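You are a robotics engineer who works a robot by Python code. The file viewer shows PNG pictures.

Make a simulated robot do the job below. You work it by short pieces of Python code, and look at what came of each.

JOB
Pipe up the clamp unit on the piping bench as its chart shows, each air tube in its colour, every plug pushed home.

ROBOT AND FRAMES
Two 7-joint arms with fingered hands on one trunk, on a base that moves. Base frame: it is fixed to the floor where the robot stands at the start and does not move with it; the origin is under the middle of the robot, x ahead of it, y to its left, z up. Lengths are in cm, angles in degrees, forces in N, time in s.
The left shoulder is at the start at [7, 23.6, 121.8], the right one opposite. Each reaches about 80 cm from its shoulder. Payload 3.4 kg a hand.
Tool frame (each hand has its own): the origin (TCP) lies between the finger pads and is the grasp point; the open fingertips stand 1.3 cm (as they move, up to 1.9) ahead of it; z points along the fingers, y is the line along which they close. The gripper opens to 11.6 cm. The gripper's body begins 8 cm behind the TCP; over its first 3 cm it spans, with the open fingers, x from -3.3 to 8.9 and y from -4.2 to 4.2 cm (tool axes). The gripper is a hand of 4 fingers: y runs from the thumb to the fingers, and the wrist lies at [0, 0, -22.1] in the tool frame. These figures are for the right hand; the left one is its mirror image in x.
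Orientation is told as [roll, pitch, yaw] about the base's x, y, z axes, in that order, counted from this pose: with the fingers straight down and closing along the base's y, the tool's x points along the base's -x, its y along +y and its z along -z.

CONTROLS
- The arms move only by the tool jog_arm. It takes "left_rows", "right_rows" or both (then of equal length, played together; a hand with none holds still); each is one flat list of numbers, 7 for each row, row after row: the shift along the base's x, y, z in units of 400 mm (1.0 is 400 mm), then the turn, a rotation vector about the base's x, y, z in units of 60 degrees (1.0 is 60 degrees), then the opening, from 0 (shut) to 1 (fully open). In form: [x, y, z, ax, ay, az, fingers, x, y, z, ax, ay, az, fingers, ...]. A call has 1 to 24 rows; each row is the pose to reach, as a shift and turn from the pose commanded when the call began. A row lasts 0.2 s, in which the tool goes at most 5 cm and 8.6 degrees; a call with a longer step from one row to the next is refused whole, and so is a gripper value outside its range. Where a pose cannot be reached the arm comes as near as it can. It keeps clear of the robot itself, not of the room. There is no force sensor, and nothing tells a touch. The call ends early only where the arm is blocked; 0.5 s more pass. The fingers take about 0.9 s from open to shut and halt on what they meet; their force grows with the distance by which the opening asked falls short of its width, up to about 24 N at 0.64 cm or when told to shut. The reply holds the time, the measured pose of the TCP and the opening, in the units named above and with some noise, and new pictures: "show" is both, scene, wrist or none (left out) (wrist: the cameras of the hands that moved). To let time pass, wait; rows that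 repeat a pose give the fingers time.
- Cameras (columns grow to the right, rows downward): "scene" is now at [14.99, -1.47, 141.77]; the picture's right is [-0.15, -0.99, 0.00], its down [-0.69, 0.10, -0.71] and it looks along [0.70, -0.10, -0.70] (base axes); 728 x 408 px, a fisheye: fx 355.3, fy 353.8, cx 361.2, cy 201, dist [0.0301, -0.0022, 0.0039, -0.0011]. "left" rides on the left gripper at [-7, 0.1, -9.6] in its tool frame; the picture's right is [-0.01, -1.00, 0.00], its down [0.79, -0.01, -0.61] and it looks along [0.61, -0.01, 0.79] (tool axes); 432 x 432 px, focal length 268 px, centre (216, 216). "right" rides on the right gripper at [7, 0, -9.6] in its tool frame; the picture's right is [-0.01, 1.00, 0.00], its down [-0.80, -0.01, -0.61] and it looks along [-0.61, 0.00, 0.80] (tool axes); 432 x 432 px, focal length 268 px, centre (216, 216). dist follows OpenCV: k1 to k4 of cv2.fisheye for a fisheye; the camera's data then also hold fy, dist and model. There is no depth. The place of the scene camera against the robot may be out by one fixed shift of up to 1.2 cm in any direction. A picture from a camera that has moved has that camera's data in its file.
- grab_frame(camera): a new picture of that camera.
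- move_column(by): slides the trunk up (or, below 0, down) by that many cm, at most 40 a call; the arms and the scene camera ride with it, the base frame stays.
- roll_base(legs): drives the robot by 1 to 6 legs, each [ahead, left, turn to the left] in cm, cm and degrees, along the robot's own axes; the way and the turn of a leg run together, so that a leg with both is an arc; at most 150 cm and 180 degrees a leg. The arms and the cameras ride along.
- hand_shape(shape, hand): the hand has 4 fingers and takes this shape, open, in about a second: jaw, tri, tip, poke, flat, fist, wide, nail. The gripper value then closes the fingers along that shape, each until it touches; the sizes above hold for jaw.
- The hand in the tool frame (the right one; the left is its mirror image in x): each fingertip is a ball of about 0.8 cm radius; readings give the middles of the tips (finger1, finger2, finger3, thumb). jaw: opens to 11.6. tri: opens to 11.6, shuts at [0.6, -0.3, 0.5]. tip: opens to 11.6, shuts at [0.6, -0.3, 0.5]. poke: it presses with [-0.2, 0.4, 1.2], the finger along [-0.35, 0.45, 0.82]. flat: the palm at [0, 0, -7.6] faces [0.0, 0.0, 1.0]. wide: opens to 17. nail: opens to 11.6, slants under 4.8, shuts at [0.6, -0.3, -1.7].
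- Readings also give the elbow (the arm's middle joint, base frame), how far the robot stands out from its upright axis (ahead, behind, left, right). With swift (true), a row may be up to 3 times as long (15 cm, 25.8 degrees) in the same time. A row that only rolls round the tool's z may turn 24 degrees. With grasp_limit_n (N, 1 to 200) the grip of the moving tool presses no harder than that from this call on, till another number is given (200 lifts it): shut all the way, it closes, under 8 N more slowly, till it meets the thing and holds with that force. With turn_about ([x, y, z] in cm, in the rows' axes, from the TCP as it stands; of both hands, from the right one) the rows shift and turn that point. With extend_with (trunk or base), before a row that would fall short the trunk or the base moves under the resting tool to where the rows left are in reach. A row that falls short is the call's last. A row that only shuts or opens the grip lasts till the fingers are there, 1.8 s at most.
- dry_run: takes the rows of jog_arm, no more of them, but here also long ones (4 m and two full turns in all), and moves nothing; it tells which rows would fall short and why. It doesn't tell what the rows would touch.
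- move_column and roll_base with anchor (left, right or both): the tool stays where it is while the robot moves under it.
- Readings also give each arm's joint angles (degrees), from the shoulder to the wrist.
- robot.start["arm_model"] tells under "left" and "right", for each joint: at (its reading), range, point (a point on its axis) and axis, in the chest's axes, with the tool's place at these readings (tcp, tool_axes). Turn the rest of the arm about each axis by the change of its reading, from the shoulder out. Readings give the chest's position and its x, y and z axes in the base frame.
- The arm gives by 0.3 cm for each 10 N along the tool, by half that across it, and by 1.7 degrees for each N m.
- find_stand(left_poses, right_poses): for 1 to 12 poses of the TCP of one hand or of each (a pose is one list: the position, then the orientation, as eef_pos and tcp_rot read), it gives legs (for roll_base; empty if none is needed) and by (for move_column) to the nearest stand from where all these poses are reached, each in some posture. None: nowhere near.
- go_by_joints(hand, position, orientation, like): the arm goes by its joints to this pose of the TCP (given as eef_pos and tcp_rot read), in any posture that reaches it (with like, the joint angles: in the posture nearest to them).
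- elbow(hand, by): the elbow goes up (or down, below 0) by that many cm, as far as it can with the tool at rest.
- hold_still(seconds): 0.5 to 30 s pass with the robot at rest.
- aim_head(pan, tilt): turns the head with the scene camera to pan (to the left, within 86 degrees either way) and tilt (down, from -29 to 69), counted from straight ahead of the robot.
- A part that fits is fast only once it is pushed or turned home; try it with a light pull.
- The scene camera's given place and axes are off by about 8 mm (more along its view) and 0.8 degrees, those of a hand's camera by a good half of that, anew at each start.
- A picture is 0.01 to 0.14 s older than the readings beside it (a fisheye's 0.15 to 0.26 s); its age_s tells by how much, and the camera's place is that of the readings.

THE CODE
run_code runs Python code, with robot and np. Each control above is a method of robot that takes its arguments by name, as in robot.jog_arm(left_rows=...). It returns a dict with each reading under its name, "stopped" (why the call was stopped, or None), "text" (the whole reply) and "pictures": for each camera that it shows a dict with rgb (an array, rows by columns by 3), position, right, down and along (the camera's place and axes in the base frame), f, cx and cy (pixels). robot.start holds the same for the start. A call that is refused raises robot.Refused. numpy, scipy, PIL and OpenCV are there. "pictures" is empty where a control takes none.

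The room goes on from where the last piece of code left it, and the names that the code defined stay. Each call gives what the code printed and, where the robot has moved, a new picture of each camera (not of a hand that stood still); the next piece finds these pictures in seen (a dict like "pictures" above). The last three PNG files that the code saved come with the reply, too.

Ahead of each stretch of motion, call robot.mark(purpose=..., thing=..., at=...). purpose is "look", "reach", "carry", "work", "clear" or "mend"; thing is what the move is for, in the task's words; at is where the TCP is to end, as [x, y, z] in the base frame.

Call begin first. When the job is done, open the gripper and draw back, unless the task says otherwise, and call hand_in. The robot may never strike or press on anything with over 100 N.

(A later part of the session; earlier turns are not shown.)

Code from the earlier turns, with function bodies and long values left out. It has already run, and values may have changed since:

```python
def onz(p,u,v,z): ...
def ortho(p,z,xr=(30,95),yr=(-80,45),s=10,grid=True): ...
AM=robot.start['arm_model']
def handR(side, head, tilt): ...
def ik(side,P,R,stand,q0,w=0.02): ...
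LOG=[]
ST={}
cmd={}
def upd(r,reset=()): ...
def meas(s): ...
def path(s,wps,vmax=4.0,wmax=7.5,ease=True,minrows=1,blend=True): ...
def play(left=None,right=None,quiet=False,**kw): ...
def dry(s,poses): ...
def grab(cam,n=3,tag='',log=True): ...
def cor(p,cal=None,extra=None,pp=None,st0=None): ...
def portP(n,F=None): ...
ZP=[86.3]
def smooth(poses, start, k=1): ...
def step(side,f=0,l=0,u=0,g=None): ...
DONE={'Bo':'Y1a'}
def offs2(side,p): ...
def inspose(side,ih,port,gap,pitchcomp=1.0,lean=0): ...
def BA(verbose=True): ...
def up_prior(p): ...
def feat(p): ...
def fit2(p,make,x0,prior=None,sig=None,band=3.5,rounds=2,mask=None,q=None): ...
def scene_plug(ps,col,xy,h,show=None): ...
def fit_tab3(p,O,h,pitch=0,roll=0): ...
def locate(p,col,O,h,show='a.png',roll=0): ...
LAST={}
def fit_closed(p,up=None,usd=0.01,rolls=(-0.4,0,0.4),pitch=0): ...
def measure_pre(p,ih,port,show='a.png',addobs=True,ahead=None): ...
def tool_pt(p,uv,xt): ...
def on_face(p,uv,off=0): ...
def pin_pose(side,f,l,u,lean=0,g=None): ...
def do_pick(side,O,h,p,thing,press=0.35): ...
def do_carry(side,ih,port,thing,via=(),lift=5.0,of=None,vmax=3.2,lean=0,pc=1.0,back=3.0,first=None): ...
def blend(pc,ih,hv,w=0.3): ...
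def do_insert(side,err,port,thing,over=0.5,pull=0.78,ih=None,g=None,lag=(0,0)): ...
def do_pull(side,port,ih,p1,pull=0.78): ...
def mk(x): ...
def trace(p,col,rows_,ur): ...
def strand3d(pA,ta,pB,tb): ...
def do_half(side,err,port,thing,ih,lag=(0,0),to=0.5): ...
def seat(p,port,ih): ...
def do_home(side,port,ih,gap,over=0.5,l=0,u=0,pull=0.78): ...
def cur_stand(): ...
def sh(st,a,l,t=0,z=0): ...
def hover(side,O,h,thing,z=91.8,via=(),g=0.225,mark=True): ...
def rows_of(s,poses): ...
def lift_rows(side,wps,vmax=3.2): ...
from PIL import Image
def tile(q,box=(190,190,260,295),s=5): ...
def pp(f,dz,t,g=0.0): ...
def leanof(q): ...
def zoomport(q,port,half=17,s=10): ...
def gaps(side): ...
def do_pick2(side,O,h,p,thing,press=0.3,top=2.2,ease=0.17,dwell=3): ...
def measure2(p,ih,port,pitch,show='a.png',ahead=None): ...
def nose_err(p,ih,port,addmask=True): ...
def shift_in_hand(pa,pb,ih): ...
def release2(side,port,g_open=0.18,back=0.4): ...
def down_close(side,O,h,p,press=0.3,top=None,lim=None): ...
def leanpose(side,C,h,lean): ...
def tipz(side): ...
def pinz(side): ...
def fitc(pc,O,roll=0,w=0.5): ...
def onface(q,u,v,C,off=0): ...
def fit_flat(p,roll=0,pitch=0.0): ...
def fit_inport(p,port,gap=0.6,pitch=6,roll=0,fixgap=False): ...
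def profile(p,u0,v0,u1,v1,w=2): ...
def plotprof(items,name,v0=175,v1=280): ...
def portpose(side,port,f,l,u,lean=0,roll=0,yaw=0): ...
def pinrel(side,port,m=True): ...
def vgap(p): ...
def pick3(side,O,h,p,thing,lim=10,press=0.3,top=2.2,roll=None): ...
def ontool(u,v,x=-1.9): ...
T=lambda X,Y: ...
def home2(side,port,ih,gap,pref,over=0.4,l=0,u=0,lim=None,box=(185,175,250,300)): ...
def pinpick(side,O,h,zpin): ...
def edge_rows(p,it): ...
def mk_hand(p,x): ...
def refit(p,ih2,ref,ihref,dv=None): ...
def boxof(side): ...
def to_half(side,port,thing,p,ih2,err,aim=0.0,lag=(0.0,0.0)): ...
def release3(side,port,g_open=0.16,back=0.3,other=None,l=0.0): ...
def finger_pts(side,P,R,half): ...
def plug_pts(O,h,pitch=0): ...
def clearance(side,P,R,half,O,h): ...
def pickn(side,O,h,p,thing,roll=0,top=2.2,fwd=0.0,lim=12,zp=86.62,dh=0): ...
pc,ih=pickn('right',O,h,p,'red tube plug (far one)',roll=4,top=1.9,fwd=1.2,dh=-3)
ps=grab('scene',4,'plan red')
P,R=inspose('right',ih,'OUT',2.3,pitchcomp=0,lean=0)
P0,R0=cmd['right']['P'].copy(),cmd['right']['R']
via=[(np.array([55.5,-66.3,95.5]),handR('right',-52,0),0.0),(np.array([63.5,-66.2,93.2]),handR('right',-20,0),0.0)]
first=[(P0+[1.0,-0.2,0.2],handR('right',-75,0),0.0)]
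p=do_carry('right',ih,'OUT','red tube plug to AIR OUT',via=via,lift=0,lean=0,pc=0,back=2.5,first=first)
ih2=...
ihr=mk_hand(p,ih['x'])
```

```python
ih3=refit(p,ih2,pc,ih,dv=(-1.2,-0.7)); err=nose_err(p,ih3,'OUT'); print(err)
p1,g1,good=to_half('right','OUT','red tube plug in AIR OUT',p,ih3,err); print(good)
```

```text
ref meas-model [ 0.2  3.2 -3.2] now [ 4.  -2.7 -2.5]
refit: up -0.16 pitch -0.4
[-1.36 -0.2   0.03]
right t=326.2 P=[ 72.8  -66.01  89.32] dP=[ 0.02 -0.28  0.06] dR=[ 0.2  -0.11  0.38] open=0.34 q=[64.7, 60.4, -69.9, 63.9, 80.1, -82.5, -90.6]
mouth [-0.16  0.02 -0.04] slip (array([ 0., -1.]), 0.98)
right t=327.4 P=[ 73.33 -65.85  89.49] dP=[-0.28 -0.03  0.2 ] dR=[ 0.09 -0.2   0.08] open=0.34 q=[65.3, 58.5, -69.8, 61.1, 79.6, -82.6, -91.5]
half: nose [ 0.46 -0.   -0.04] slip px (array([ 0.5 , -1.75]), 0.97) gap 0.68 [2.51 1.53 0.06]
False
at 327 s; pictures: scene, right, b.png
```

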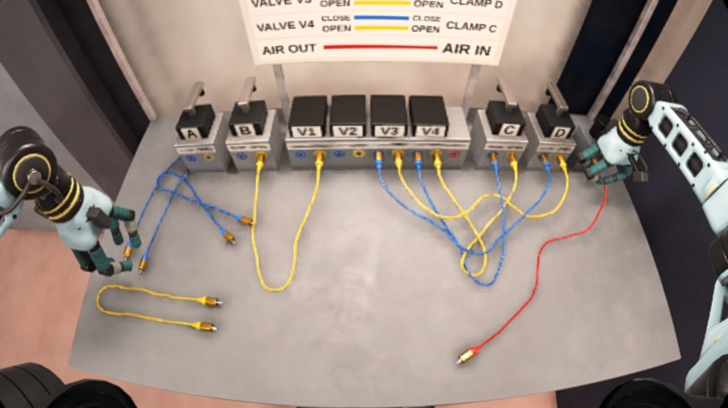

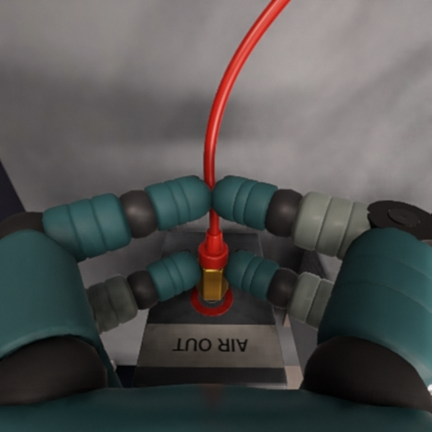

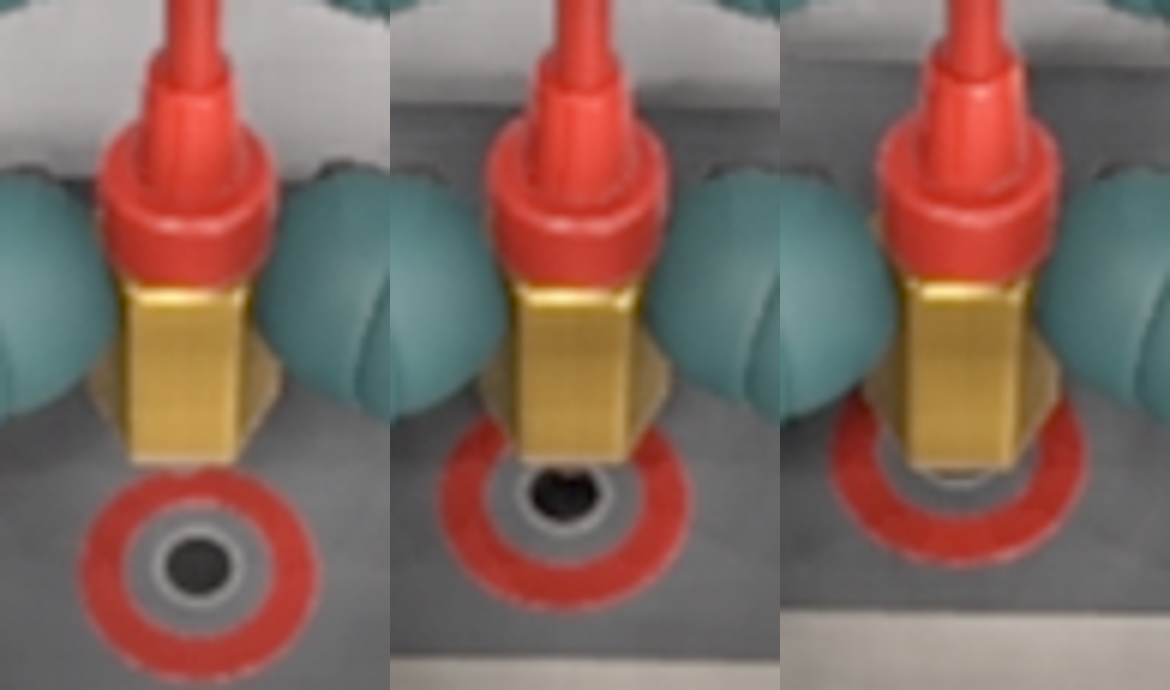

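```python
ok=home2('right','OUT',ih3,0.62,p1,over=0.45,box=boxof('right')); print(ok)
```

```text
right t=328.5 P=[ 74.16 -65.94  89.4 ] dP=[-0.52 -0.03  0.11] dR=[-0.01 -0.3   0.18] open=0.34 q=[66.1, 55.9, -69.7, 57.0, 79.0, -82.7, -93.1]
pushed: gap 0.09 pin [-1.29  0.12  0.23] slip (array([ 0., -2.]), 0.99) [2.51 1.53 0.06]
right t=329.4 P=[ 74.17 -65.97  89.37] dP=[ 0.42 -0.14  0.08] dR=[ 0.09 -0.3   0.18] open=0.34 q=[65.4, 57.9, -69.4, 60.3, 79.2, -82.7, -91.8]
pulled: gap 0.10 pin [-1.28  0.09  0.2 ] slip (array([-0.25,  2.25]), 0.99) [2.51 1.53 0.06]
True
at 329 s; pictures: scene, right, a.png
```

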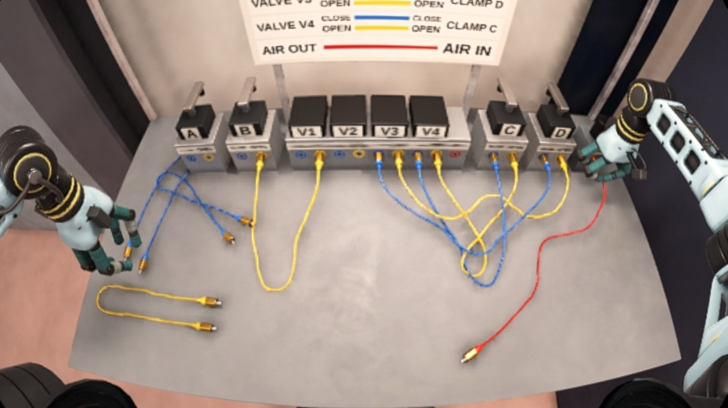

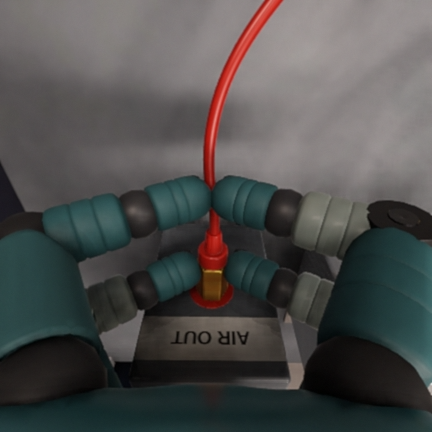

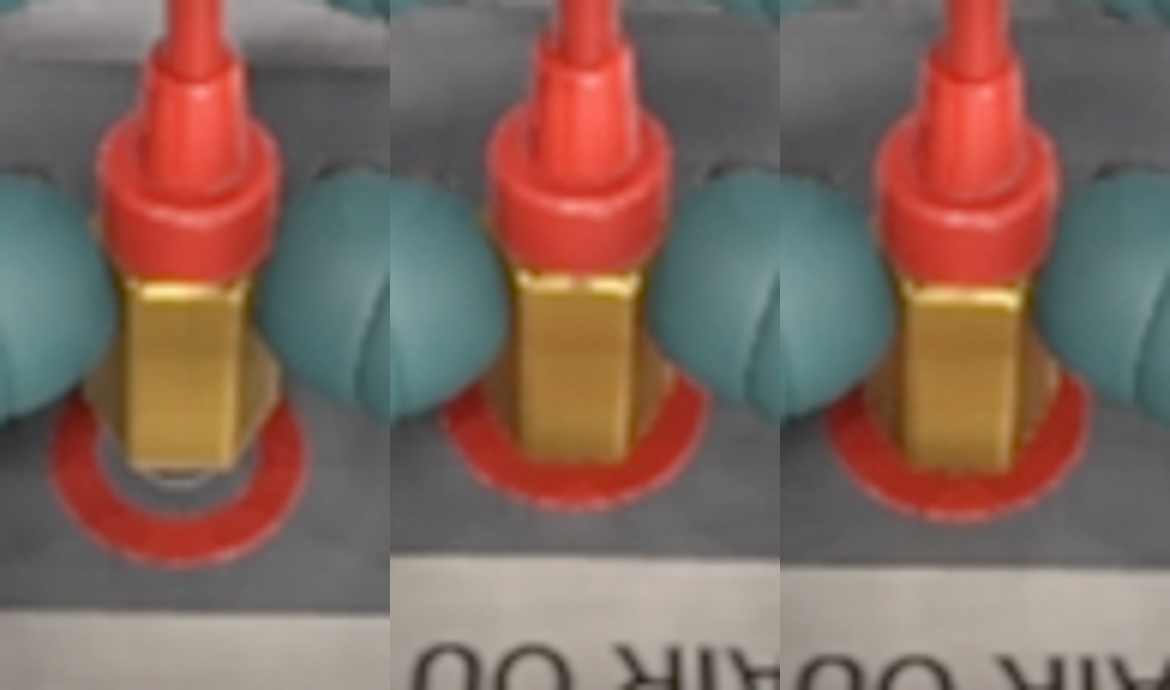

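```python
L=[q for q in LOG if q.get('cam')=='right' and ('pull' in q['tag'] or 'home' in q['tag'])]
print([(q['id'],q['tag']) for q in L])
sel=[q for q in L if 'pull' in q['tag']][-3:]
Image.fromarray(np.hstack([tile(q,(185,260,245,325),8) for q in sel])).save('a.png')
```

```text
[(41, 'Co home'), (42, 'Co pull'), (48, 'Cc home'), (50, 'Cc home2'), (51, 'Cc pull'), (56, 'V4o home'), (58, 'V4o home2'), (59, 'V4o pull'), (65, 'V4c home'), (76, 'V4c home'), (77, 'V4c pull'), (91, 'Do home'), (107, 'Do home'), (108, 'Do pull'), (109, 'Do pull2'), (135, 'V3o home'), (136, 'V3o pull'), (142, 'V3o home2'), (143, 'V3o home3'), (144, 'V3o pull2'), (164, 'Dc home'), (165, 'Dc pull'), (177, 'OUT home'), (178, 'OUT pull')]
at 329 s; pictures: a.png
```

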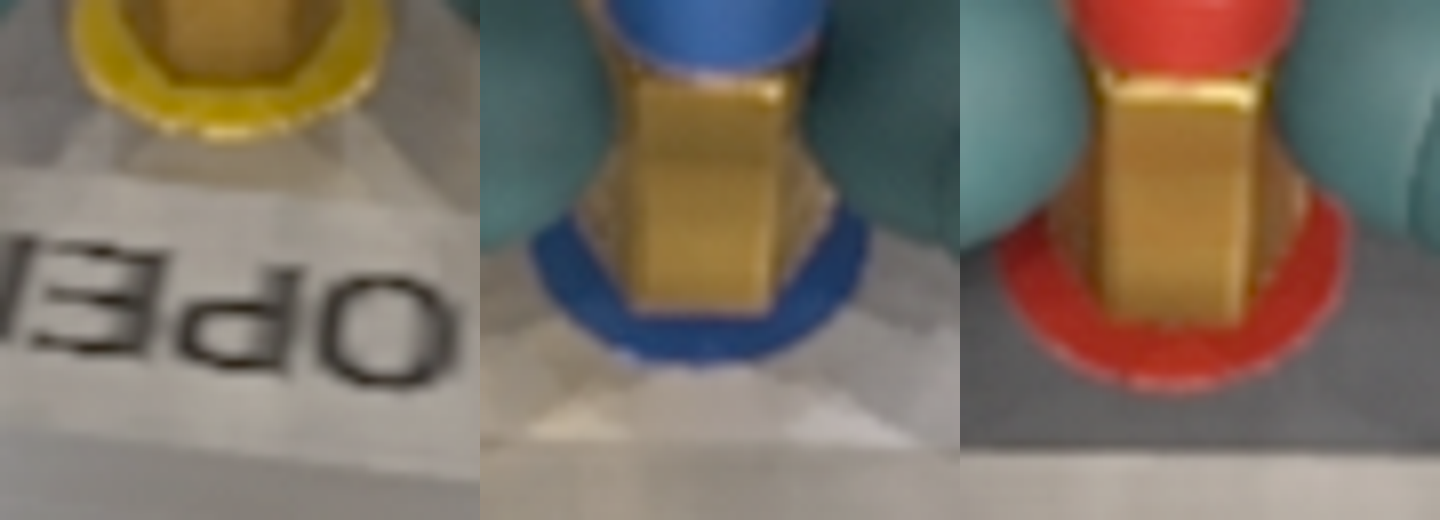

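```python
robot.mark(purpose="work", thing="red tube plug in AIR OUT", at=[float(x) for x in step('right',1.3)[0]])
pref=LOG[178]
play(right=[step('right',f) for f in (0.6,1.05,1.3)]); p2=grab('right',4,'OUT home2')
print('gap %.2f'%seat(p2,'OUT',ih3)[0],pinrel('right','OUT'),shift_in_hand(pref,p2,ih3),np.round(gaps('right'),2))
Image.fromarray(np.hstack([tile(q,(185,260,245,325),8) for q in (LOG[164],LOG[177],p2)])).save('a.png')
```

```text
right t=330.3 P=[ 74.24 -66.1   89.5 ] dP=[-0.8  -0.15  0.21] dR=[ 0.09 -0.3   0.08] open=0.34 q=[66.2, 55.1, -69.4, 56.0, 78.6, -82.9, -93.4]
gap 0.04 [-1.2  -0.04  0.33] (array([ 0.25, -4.5 ]), 0.99) [2.51 1.53 0.06]
at 330 s; pictures: scene, left, a.png
```

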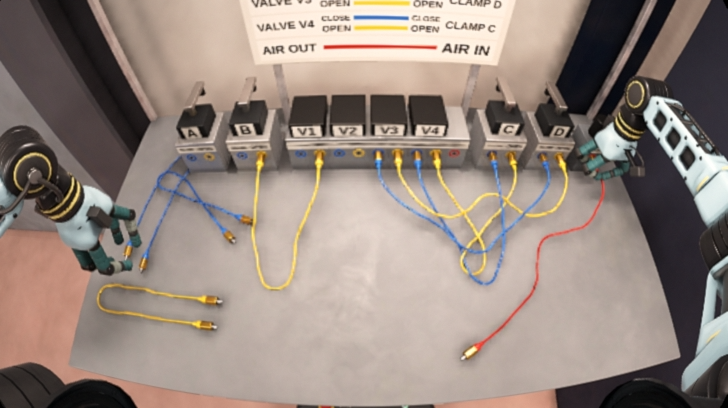

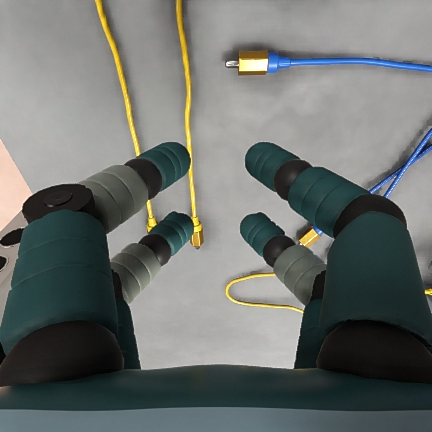

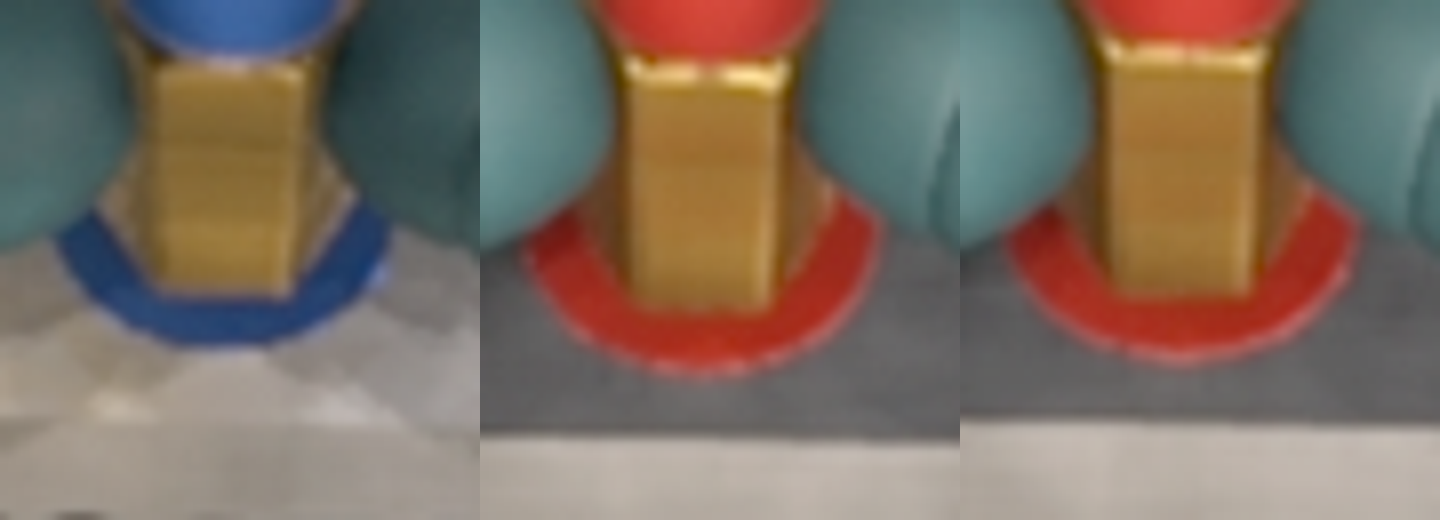

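```python
ps=grab('scene',4,'Rb'); ortho(cor(ps),ZP[0]-0.3,(30,95),(-80,45),10).save('a.png')
print(cur_stand(), ST['robot x, y, heading'])
xy=onz(cor(ps),465,357,ZP[0]); print(xy)
```

```text
(24.55, -13.46, -5.2, 121.8) [25.14, -13.52, -5.2]
[ 43.78 -30.26  86.62]
at 330 s; pictures: a.png
```

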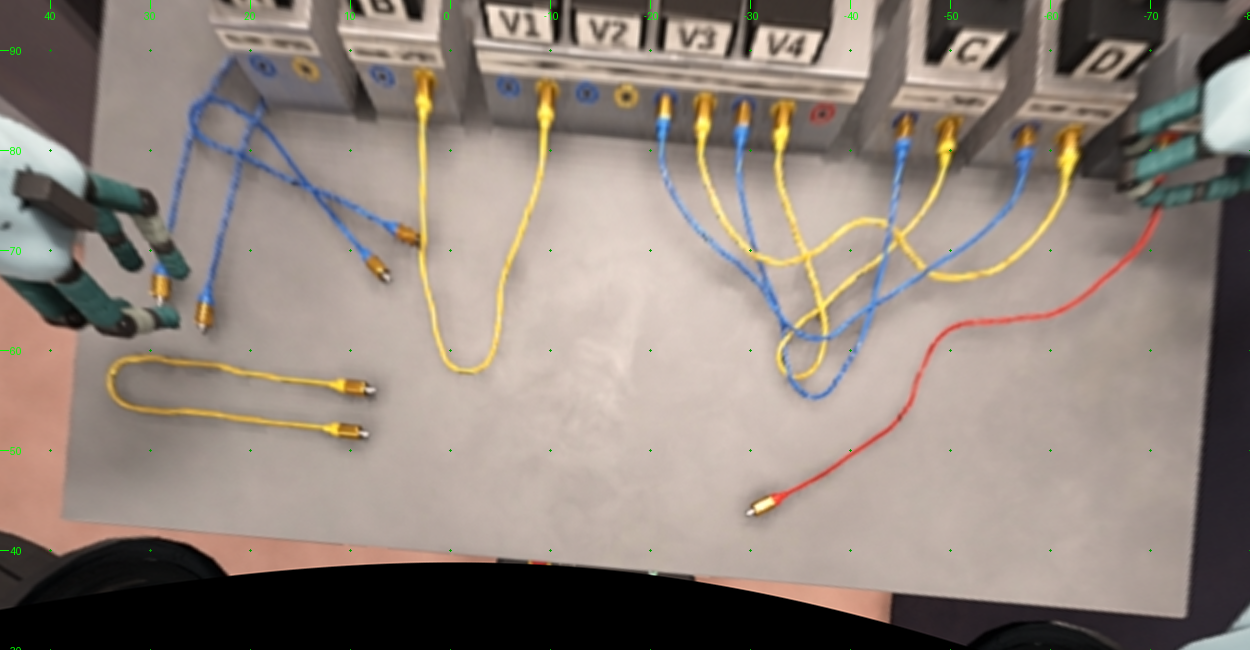

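```python
O,h=scene_plug(ps,'red',xy[:2]+np.array([0.3,-0.3]),118,show='a.png')
print(np.array(AM['right']['range'])); print({k:v for k,v in ST.items() if 'joint' in k})
st=cur_stand()
qf=np.array([66.2, 55.1, -69.4, 56.0, 78.6, -82.9, -93.4]); qn=qf.copy(); qn[4]-=180; qn[5]*=-1; qn[6]+=180
Pp,Rp_=pinpick('right',O,h,86.62); Ph,Rh=pinpick('right',O,h,91.3); Pi,Ri=inspose('right',ih,'IN',0,pitchcomp=0)
for name,s_ in [('cur',st),('back8',sh(st,-8,0)),('up10',sh(st,0,0,0,10)),('left15',sh(st,-3,4,0,6))]:
    for qn_,q0 in (('flip',qf),('norm',qn)):
        out=[]
        for P_,R_ in ((Ph,Rh),(Pp,Rp_),(Pi,Ri)):
            q,e,el=ik('right',P_,R_,s_,q0); out.append((np.round(q).astype(int).tolist(),round(e,2)))
        print(name,qn_,out)
```

```text
scene plug [ 43.89 -30.29  86.62] 119.4 0.26
[[ -66.  170.]
 [ -23.  147.]
 [-147.  147.]
 [   2.  144.]
 [-164.  164.]
 [-115.  115.]
 [-172.  172.]]
{'left_joint angles': [113.7, 101.7, -114.8, 132.4, -94.6, 92.0, 26.9], 'right_joint angles': [66.2, 55.1, -69.4, 56.0, 78.6, -82.9, -93.4], "left joints allow a turn about the tool's z of": [190.0, -140.0], "right joints allow a turn about the tool's z of": [270.0, -70.0]}
cur flip [([40, 60, -72, 144, 58, -95, -135], np.float64(3.42)), ([45, 64, -89, 144, 48, -84, -132], np.float64(1.11)), ([67, 32, -74, 79, 70, -89, -49], np.float64(0.0))]
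cur norm [([39, 60, -71, 144, -122, 96, 45], np.float64(3.41)), ([45, 64, -88, 144, -132, 84, 48], np.float64(1.1)), ([67, 32, -74, 79, -110, 89, 131], np.float64(0.0))]
back8 flip [([62, 62, -85, 138, 66, -86, -139], np.float64(0.0)), ([58, 60, -91, 133, 59, -81, -139], np.float64(0.0)), ([74, 14, -75, 41, 71, -85, -67], np.float64(0.0))]
back8 norm [([62, 62, -85, 138, -114, 86, 41], np.float64(0.0)), ([58, 60, -91, 133, -121, 81, 41], np.float64(0.0)), ([74, 14, -75, 41, -109, 85, 113], np.float64(0.0))]
up10 flip [([50, 62, -102, 138, 40, -76, -129], np.float64(0.0)), ([47, 58, -105, 130, 36, -70, -129], np.float64(0.0)), ([59, 27, -77, 67, 65, -78, -53], np.float64(0.0))]
up10 norm [([50, 62, -102, 138, -140, 76, 51], np.float64(0.0)), ([47, 58, -105, 130, -144, 70, 51], np.float64(0.0)), ([59, 27, -77, 67, -115, 78, 127], np.float64(0.0))]
left15 flip [([52, 73, -93, 142, 51, -75, -141], np.float64(0.0)), ([49, 69, -98, 134, 45, -70, -140], np.float64(0.0)), ([64, 29, -75, 62, 69, -81, -60], np.float64(0.0))]
left15 norm [([52, 73, -93, 142, -129, 75, 39], np.float64(0.0)), ([49, 69, -98, 134, -135, 70, 40], np.float64(0.0)), ([64, 29, -75, 62, -111, 81, 120], np.float64(0.0))]
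at 330 s; pictures: a.png
```

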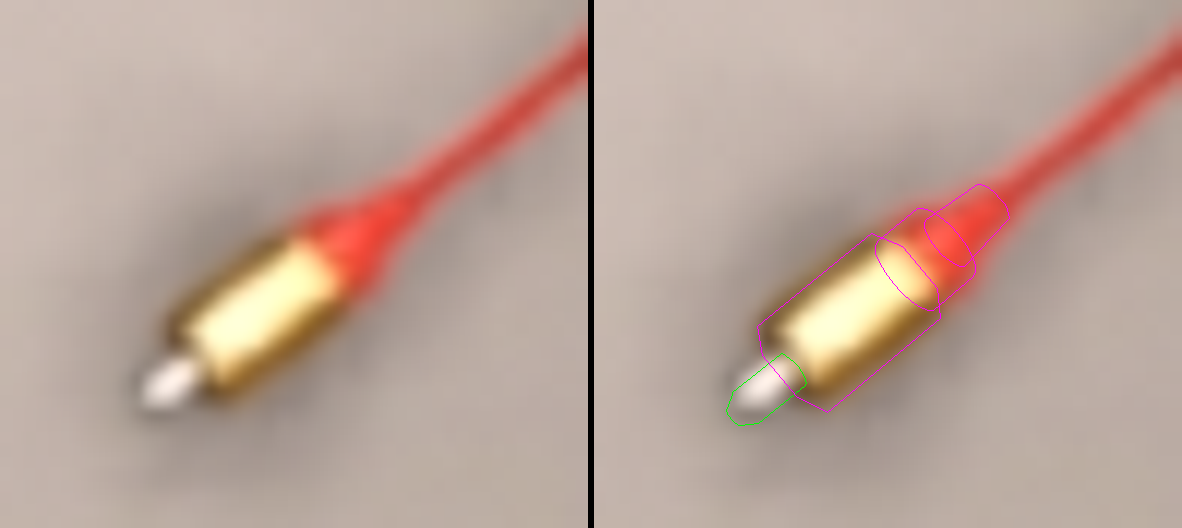

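```python
play(right=[step('right',f) for f in (-0.7,-1.3)]); p3=grab('right',3,'OUT pull2'); g3=seat(p3,'OUT',ih3)[0]
print('gap %.2f'%g3,pinrel('right','OUT'),shift_in_hand(p2,p3,ih3))
Image.fromarray(np.hstack([tile(q,(185,260,245,325),8) for q in (p2,p3)])).save('b.png')
if g3<0.13:
    DONE.append('OUT') if isinstance(DONE,list) else DONE.add('OUT')
    release3('right','OUT',g_open=0.16,back=0.4)
    Ph,Rh=pinpick('right',O,h,91.3)
    robot.mark(purpose="reach", thing="second red tube plug", at=[float(x) for x in Ph])
    z0=ST['chest position'][2]
    r=robot.move_column(by=10); upd(r); dz=ST['chest position'][2]-z0; print(r['stopped'],dz,meas('right')[0],meas('left')[0])
    for s in ('left','right'): cmd[s]['P']=cmd[s]['P']+[0,0,round(dz,1)]
    print(cmd['right']['P'],cmd['left']['P'])
    rows=smooth(path('right',[(np.array([58,-49,99.0]),handR('right',57,0),0.2),(Ph+[1,-1.5,1.2],handR('right',h-6,0),0.21),(Ph,Rh,0.21)],vmax=3.5,wmax=8),cmd['right']['P'])
    print(len(rows),dry('right',rows))
```

```text
right t=331.2 P=[ 74.05 -65.96  89.32] dP=[ 0.3  -0.13  0.03] dR=[ 0.09 -0.2   0.28] open=0.34 q=[65.3, 57.7, -68.9, 59.9, 79.0, -83.0, -92.2]
gap 0.03 [-1.4   0.09  0.14] (array([-0.25,  2.25]), 0.99)
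Traceback (most recent call last):
  File "code179", line 5, in <module>
    DONE.append('OUT') if isinstance(DONE,list) else DONE.add('OUT')
                                                     ^^^^^^^^
AttributeError: 'dict' object has no attribute 'add'
at 331 s; pictures: scene, left, b.png
```

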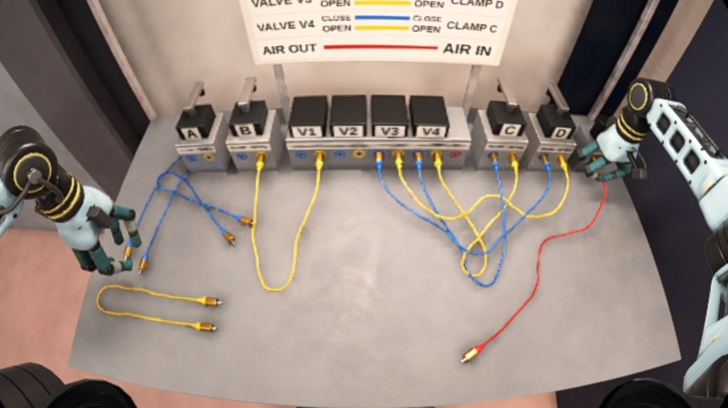

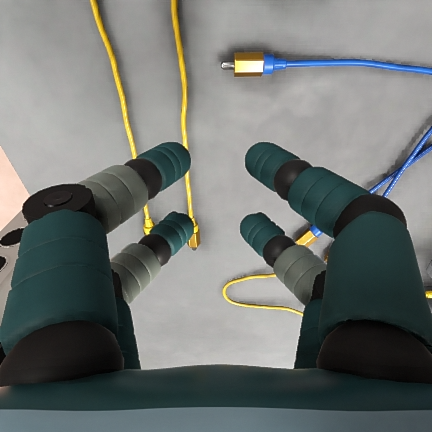

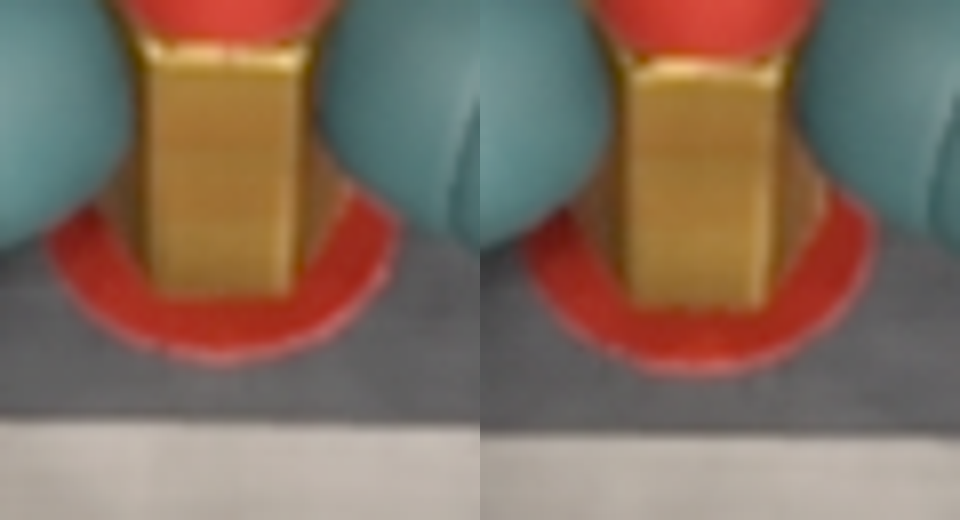

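```python
DONE['OUT']=True
release3('right','OUT',g_open=0.16,back=0.3)
Ph,Rh=pinpick('right',O,h,91.3)
robot.mark(purpose="reach", thing="second red tube plug", at=[float(x) for x in Ph])
z0=ST['chest position'][2]
r=robot.move_column(by=10); upd(r); dz=ST['chest position'][2]-z0; print(r['stopped'],dz,meas('right')[0],meas('left')[0])
for s in ('left','right'): cmd[s]['P']=cmd[s]['P']+[0,0,round(dz,1)]
print(cmd['right']['P'],cmd['left']['P'])
rows=smooth(path('right',[(np.array([58,-49,99.0]),handR('right',57,0),0.2),(Ph+[1,-1.5,1.2],handR('right',h-6,0),0.21),(Ph,Rh,0.21)],vmax=3.5,wmax=8),cmd['right']['P'])
print(len(rows),dry('right',rows))
```

```text
None 10.289999999999992 [ 71.96 -65.73 103.05] [ 60.67  20.76 108.2 ]
[ 71.95 -65.68 103.39] [ 60.68  20.78 108.42]
17 every row is in reach
right fingertips at the last pose, as now bent (base frame): [[44.9, -35.8, 91.1], [43.0, -32.5, 91.1], [46.1, -30.8, 91.2], [47.9, -34.1, 91.1]]
at 335 s; pictures: scene, right, left
```

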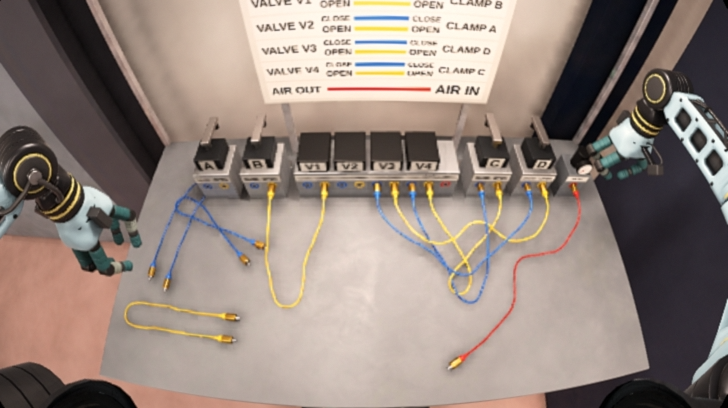

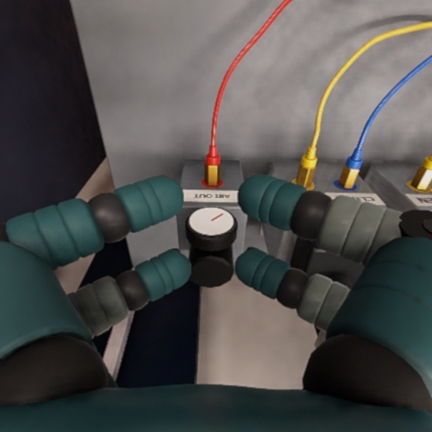

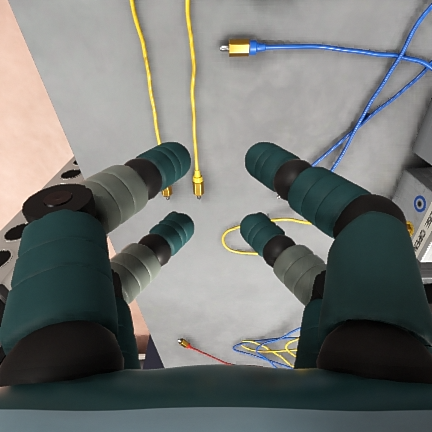

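```python
for s in ('left','right'): cmd[s]['P']=cmd[s]['P']-[0,0,0.3]
rows=smooth(path('right',[(np.array([58,-49,99.0]),handR('right',57,0),0.2),(Ph+[1,-1.5,1.2],handR('right',h-6,0),0.21),(Ph,Rh,0.21)],vmax=3.5,wmax=8),cmd['right']['P'])
play(right=rows); p=grab('right',4,'Rb hover'); O,h=locate(p,'red',O,h); print(ST['chest position'])
```

```text
right t=339.0 P=[ 45.35 -33.32  89.91] dP=[-0.17 -0.14  0.33] dR=[0.   0.   0.13] open=2.39 q=[41.7, 63.3, -95.4, 139.8, 37.8, -77.8, -131.0]
plug [ 44.14 -30.11  86.69] heading 117.1 pitch 2.1 roll -2 err 0.340 rel [ 1.4  -0.53 -4.97] [np.float64(2.1), np.float64(-18.0)]
[25.43, -13.37, 131.96]
at 339 s; pictures: scene, right, a.png
```

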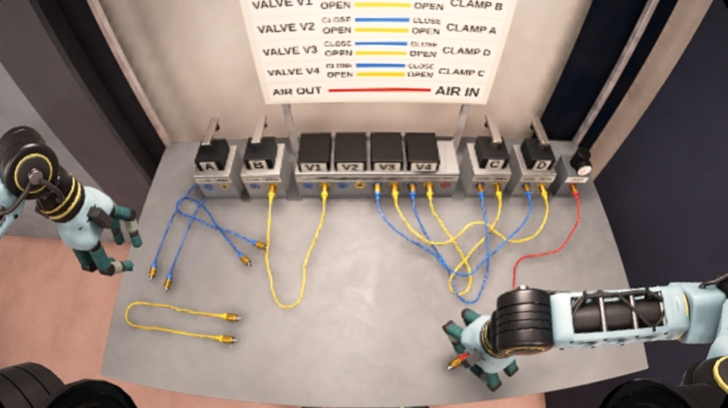

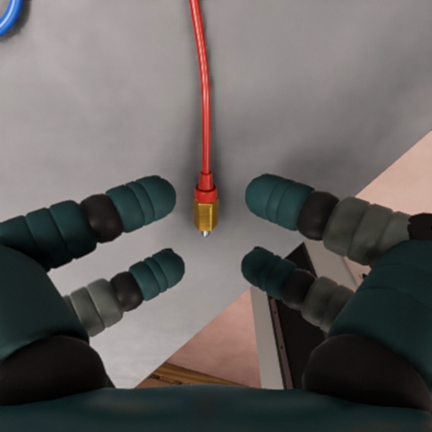

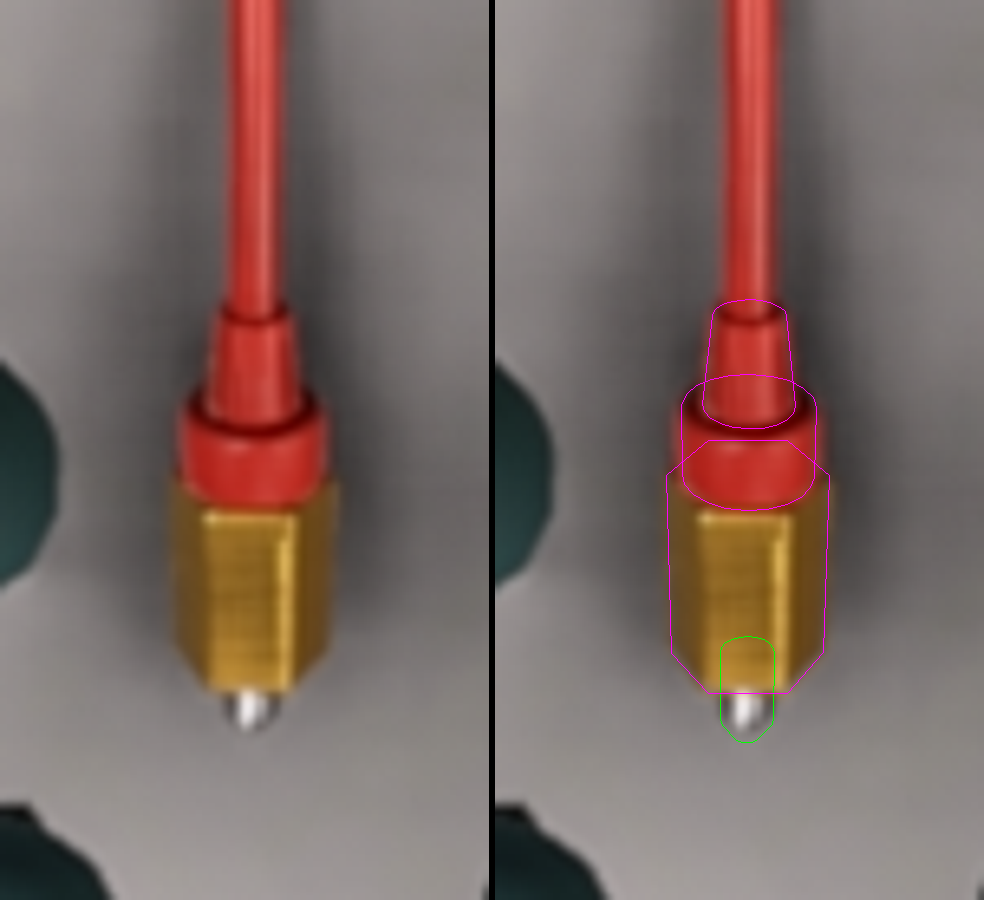

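```python
for s in ('left','right'): cmd[s]['P']=cmd[s]['P']+[0,0,0.2]
pc,ih=pickn('right',O,h,p,'second red tube plug',roll=LAST['roll'],top=2.2)
```

```text
right t=341.0 P=[ 45.86 -32.99  85.14] dP=[-0.    0.02  0.32] dR=[-0.09  0.29  0.11] open=0.73 q=[38.3, 58.3, -96.8, 130.1, 34.4, -72.7, -129.6]
5N: pin z 86.86 [2.82 2.12 0.11]
right t=341.9 P=[ 45.83 -33.03  85.  ] dP=[-0.03 -0.02  0.28] dR=[0.09 0.16 0.11] open=0.31 q=[38.2, 58.6, -96.9, 129.9, 34.1, -72.1, -129.7]
pin z 86.72 [[1.93, 0.72, -1.94], [-1.89, 1.27, -1.9], [-1.88, -1.18, -1.93], [1.86, -0.57, -1.99]] [2.45 1.29 0.05]
flat: ahead 1.37 left 0.01 up -0.18 yaw -1.5 pitch -0.3 roll 14 err 0.459
hover-based [ 1.46  0.29 -0.12]
in hand: ahead 1.40 left 0.01 up -0.21 yaw -1.5 pitch -0.3 roll 14  err 0.460 nose [ 2.4  -0.05 -0.22]
at 343 s; pictures: scene, right, a.png
```

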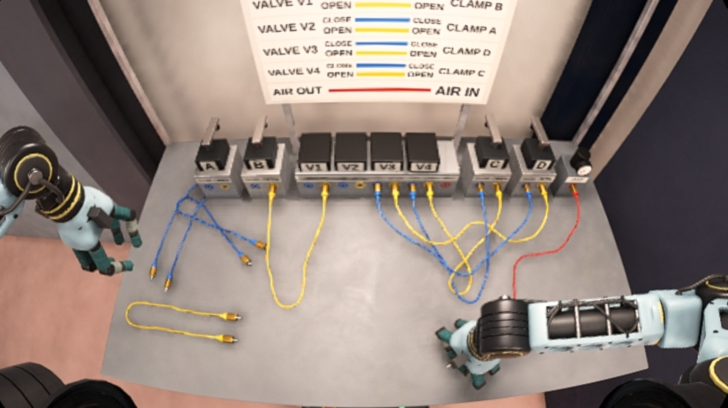

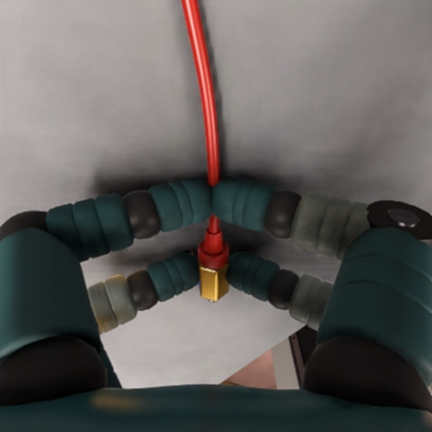

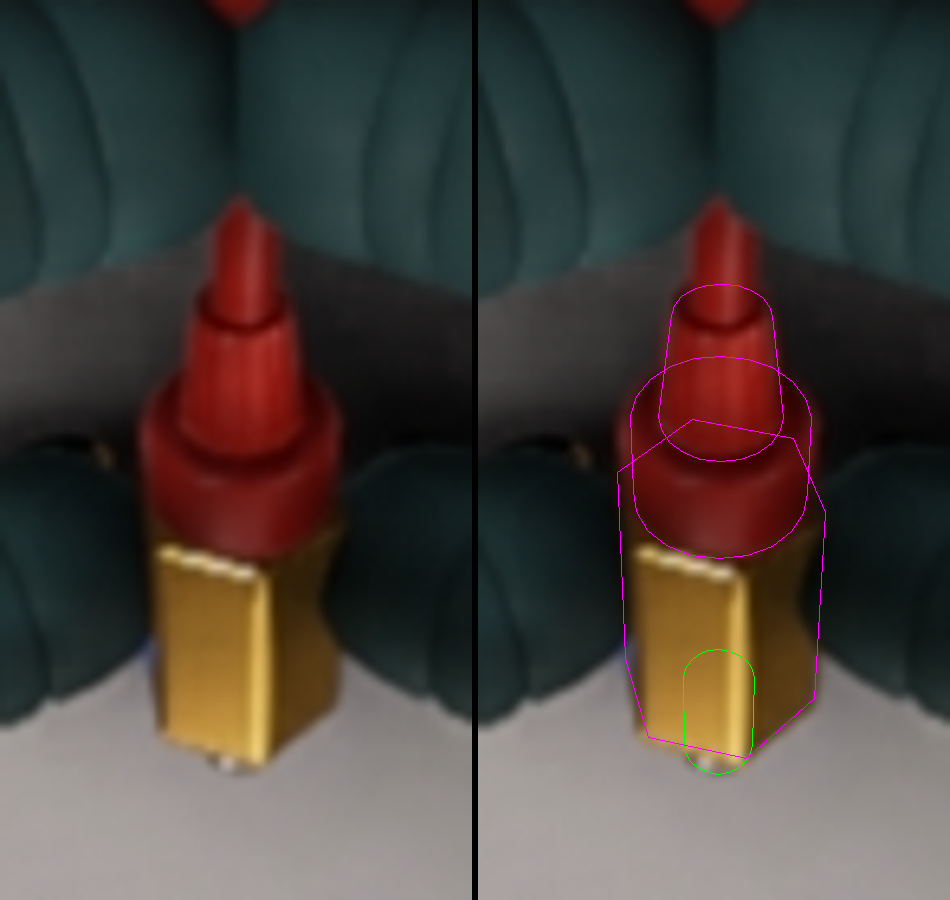

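```python
P0,R0=cmd['right']['P'].copy(),cmd['right']['R']
first=[(P0+[0,0,z],R0,0.0) for z in (0.5,1.3,2.6)]
via=[(np.array([47.5,-34.0,93.0]),handR('right',100,0),0.0),(np.array([53.0,-35.0,100.0]),handR('right',62,0),0.0),(np.array([62.0,-34.8,101.0]),handR('right',22,0),0.0),(np.array([69.0,-34.6,95.5]),handR('right',-2,0),0.0)]
p=do_carry('right',ih,'IN','second red tube plug to AIR IN',via=via,lift=0,lean=0,pc=0,back=2.0,first=first)
if p is not None:
    print(np.round(gaps('right'),2), shift_in_hand(pc,p,ih))
    ih2,err=measure2(p,ih,'IN',0.0)
    Image.fromarray(np.hstack([tile(q,(180,225,250,340),7) for q in (pc,p)])).save('b.png')
```

```text
right t=349.0 P=[ 74.55 -34.82  89.35] dP=[ 0.13 -0.01 -0.05] dR=[ 0.19 -0.21  0.14] open=0.19 q=[52.2, 31.1, -70.3, 77.7, 59.1, -81.5, -48.7]
tips [[1.98, 0.75, -1.82], [-1.96, 1.3, -1.75], [-1.92, -1.18, -1.8], [1.91, -0.43, -1.72]]
[2.48 1.18 0.06] (array([-0.25,  0.25]), 0.88)
in hand: ahead 1.41 left 0.01 up -0.22 yaw -0.8 pitch 0.0 roll 13  err 0.505 nose [ 2.41 -0.02 -0.22]
ring off [-0.04  0.07] fit 0.32 nose rel port (fwd,left,up) [-1.15  0.06 -0.09] plug yaw/pitch vs face [0.78 0.28]
at 349 s; pictures: scene, right, a.png, b.png
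```

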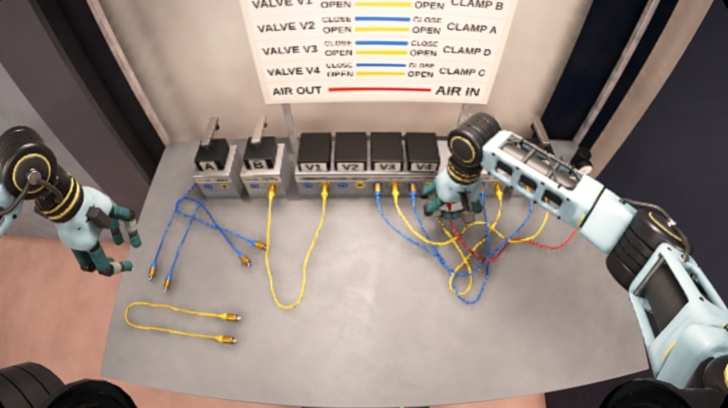

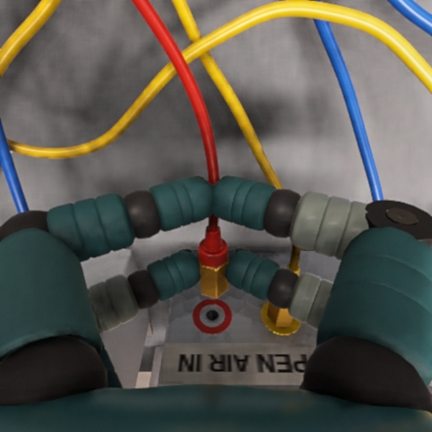

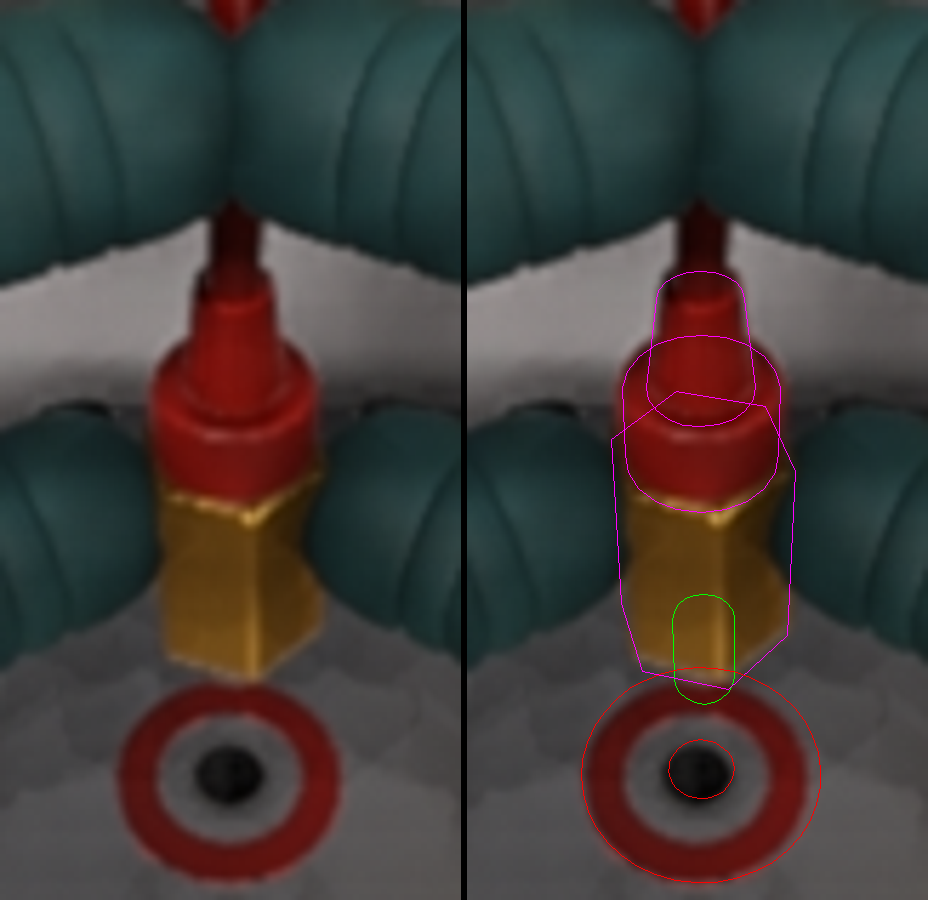

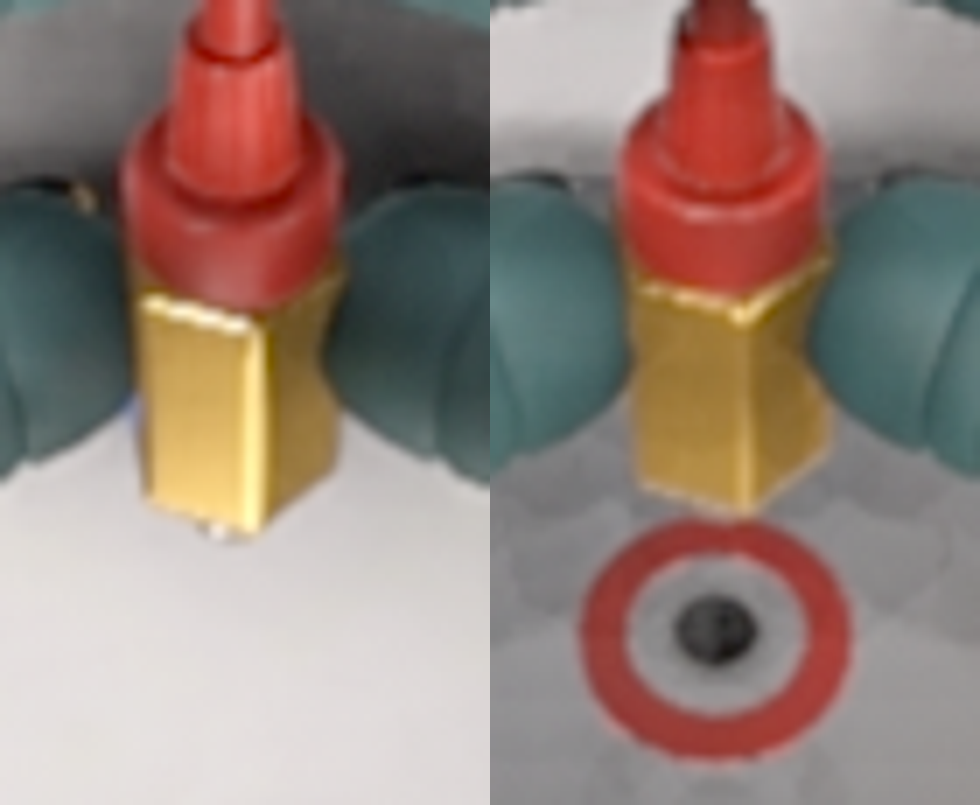

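```python
ih3=refit(p,ih2,pc,ih,dv=(-1.8,-1.4)); err=nose_err(p,ih3,'IN'); print(err,ih3['x'])
p1,g1,good=to_half('right','IN','second red tube plug in AIR IN',p,ih3,err); print(good)
```

```text
ref meas-model [ 1.2 -0.2 -3.2] now [-2.3 -3.4 -2.2]
refit: up -0.30 pitch -0.6
[-1.15  0.06 -0.2 ] [ 1.41  0.01 -0.3  -0.08 -0.06  0.44]
right t=350.6 P=[ 75.34 -35.    89.46] dP=[ 0.08 -0.06 -0.14] dR=[ 0.09 -0.21  0.14] open=0.19 q=[52.9, 30.0, -70.1, 75.3, 59.4, -81.4, -50.0]
mouth [-0.41 -0.08 -0.02] slip (array([ 0. , -0.5]), 0.99)
right t=351.7 P=[ 76.17 -35.04  89.58] dP=[-0.18 -0.07 -0.03] dR=[ 0.19 -0.21  0.14] open=0.19 q=[53.8, 28.2, -69.9, 71.7, 59.7, -81.2, -51.9]
half: nose [0.52 0.01 0.02] slip px (array([-0.25,  0.  ]), 0.99) gap 0.41 [2.48 1.18 0.06]
True
at 352 s; pictures: scene, right, b.png
```

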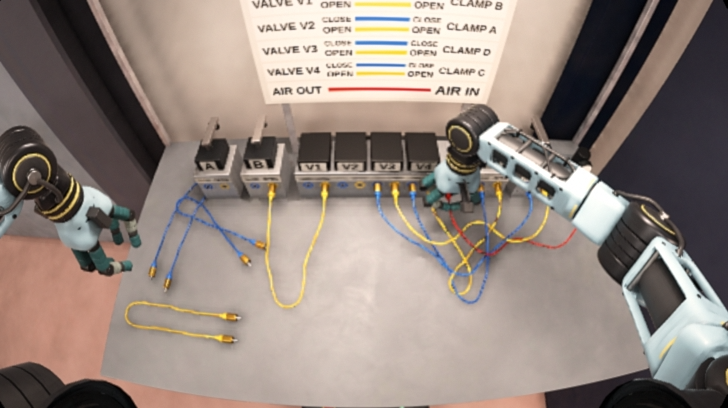

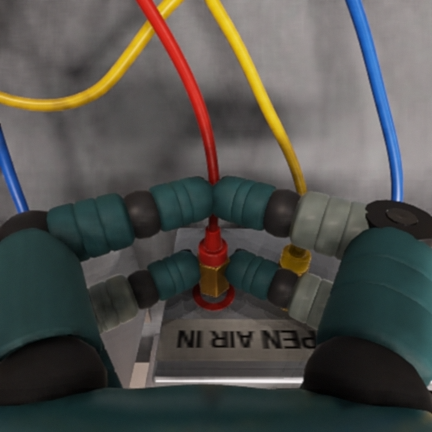

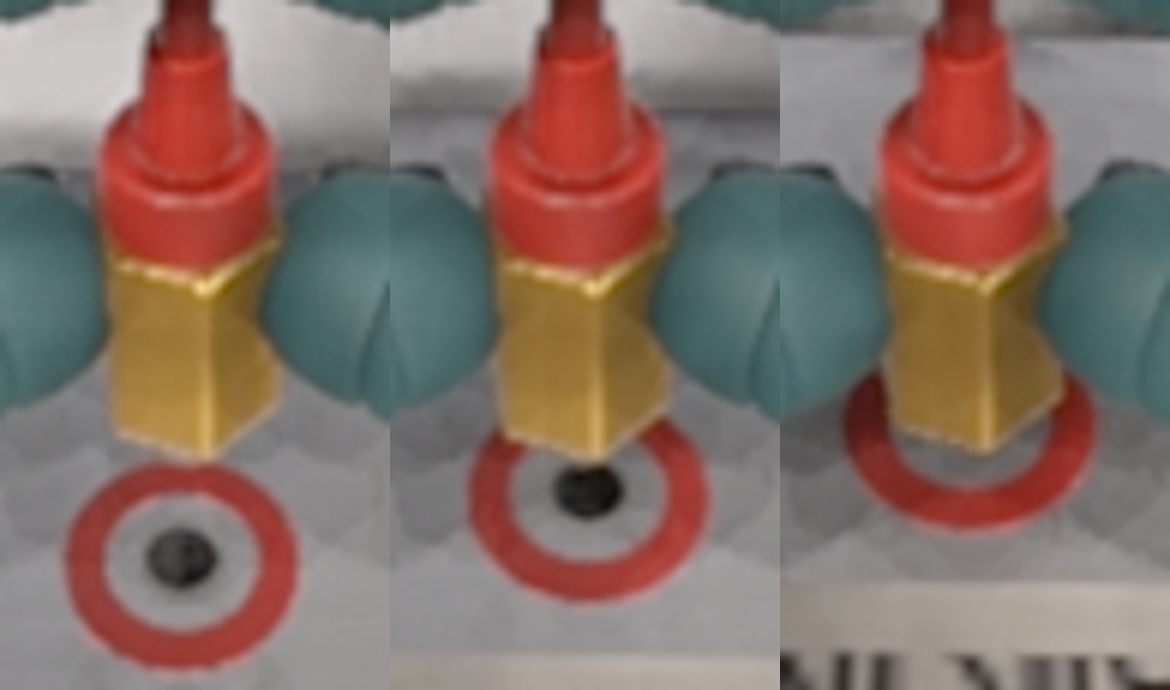

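```python
ok=home2('right','IN',ih3,0.46,p1,over=0.45,box=boxof('right')); print(ok)
```

```text
right t=353.1 P=[ 76.9  -35.16  89.48] dP=[-0.36 -0.11 -0.13] dR=[ 0.08 -0.41  0.24] open=0.18 q=[54.5, 26.8, -69.8, 68.8, 59.8, -80.8, -53.3]
pushed: gap -0.11 pin [-1.21 -0.14  0.31] slip (array([ 0.25, -2.25]), 0.99) [2.48 1.18 0.06]
right t=353.8 P=[ 76.83 -35.01  89.57] dP=[ 0.34 -0.03 -0.04] dR=[-0.02 -0.3   0.14] open=0.18 q=[54.1, 27.8, -69.6, 70.9, 59.5, -81.1, -52.3]
pulled: gap -0.08 pin [-1.29  0.01  0.4 ] slip (array([0.  , 1.75]), 0.99) [2.48 1.18 0.06]
True
at 354 s; pictures: scene, right, a.png
```

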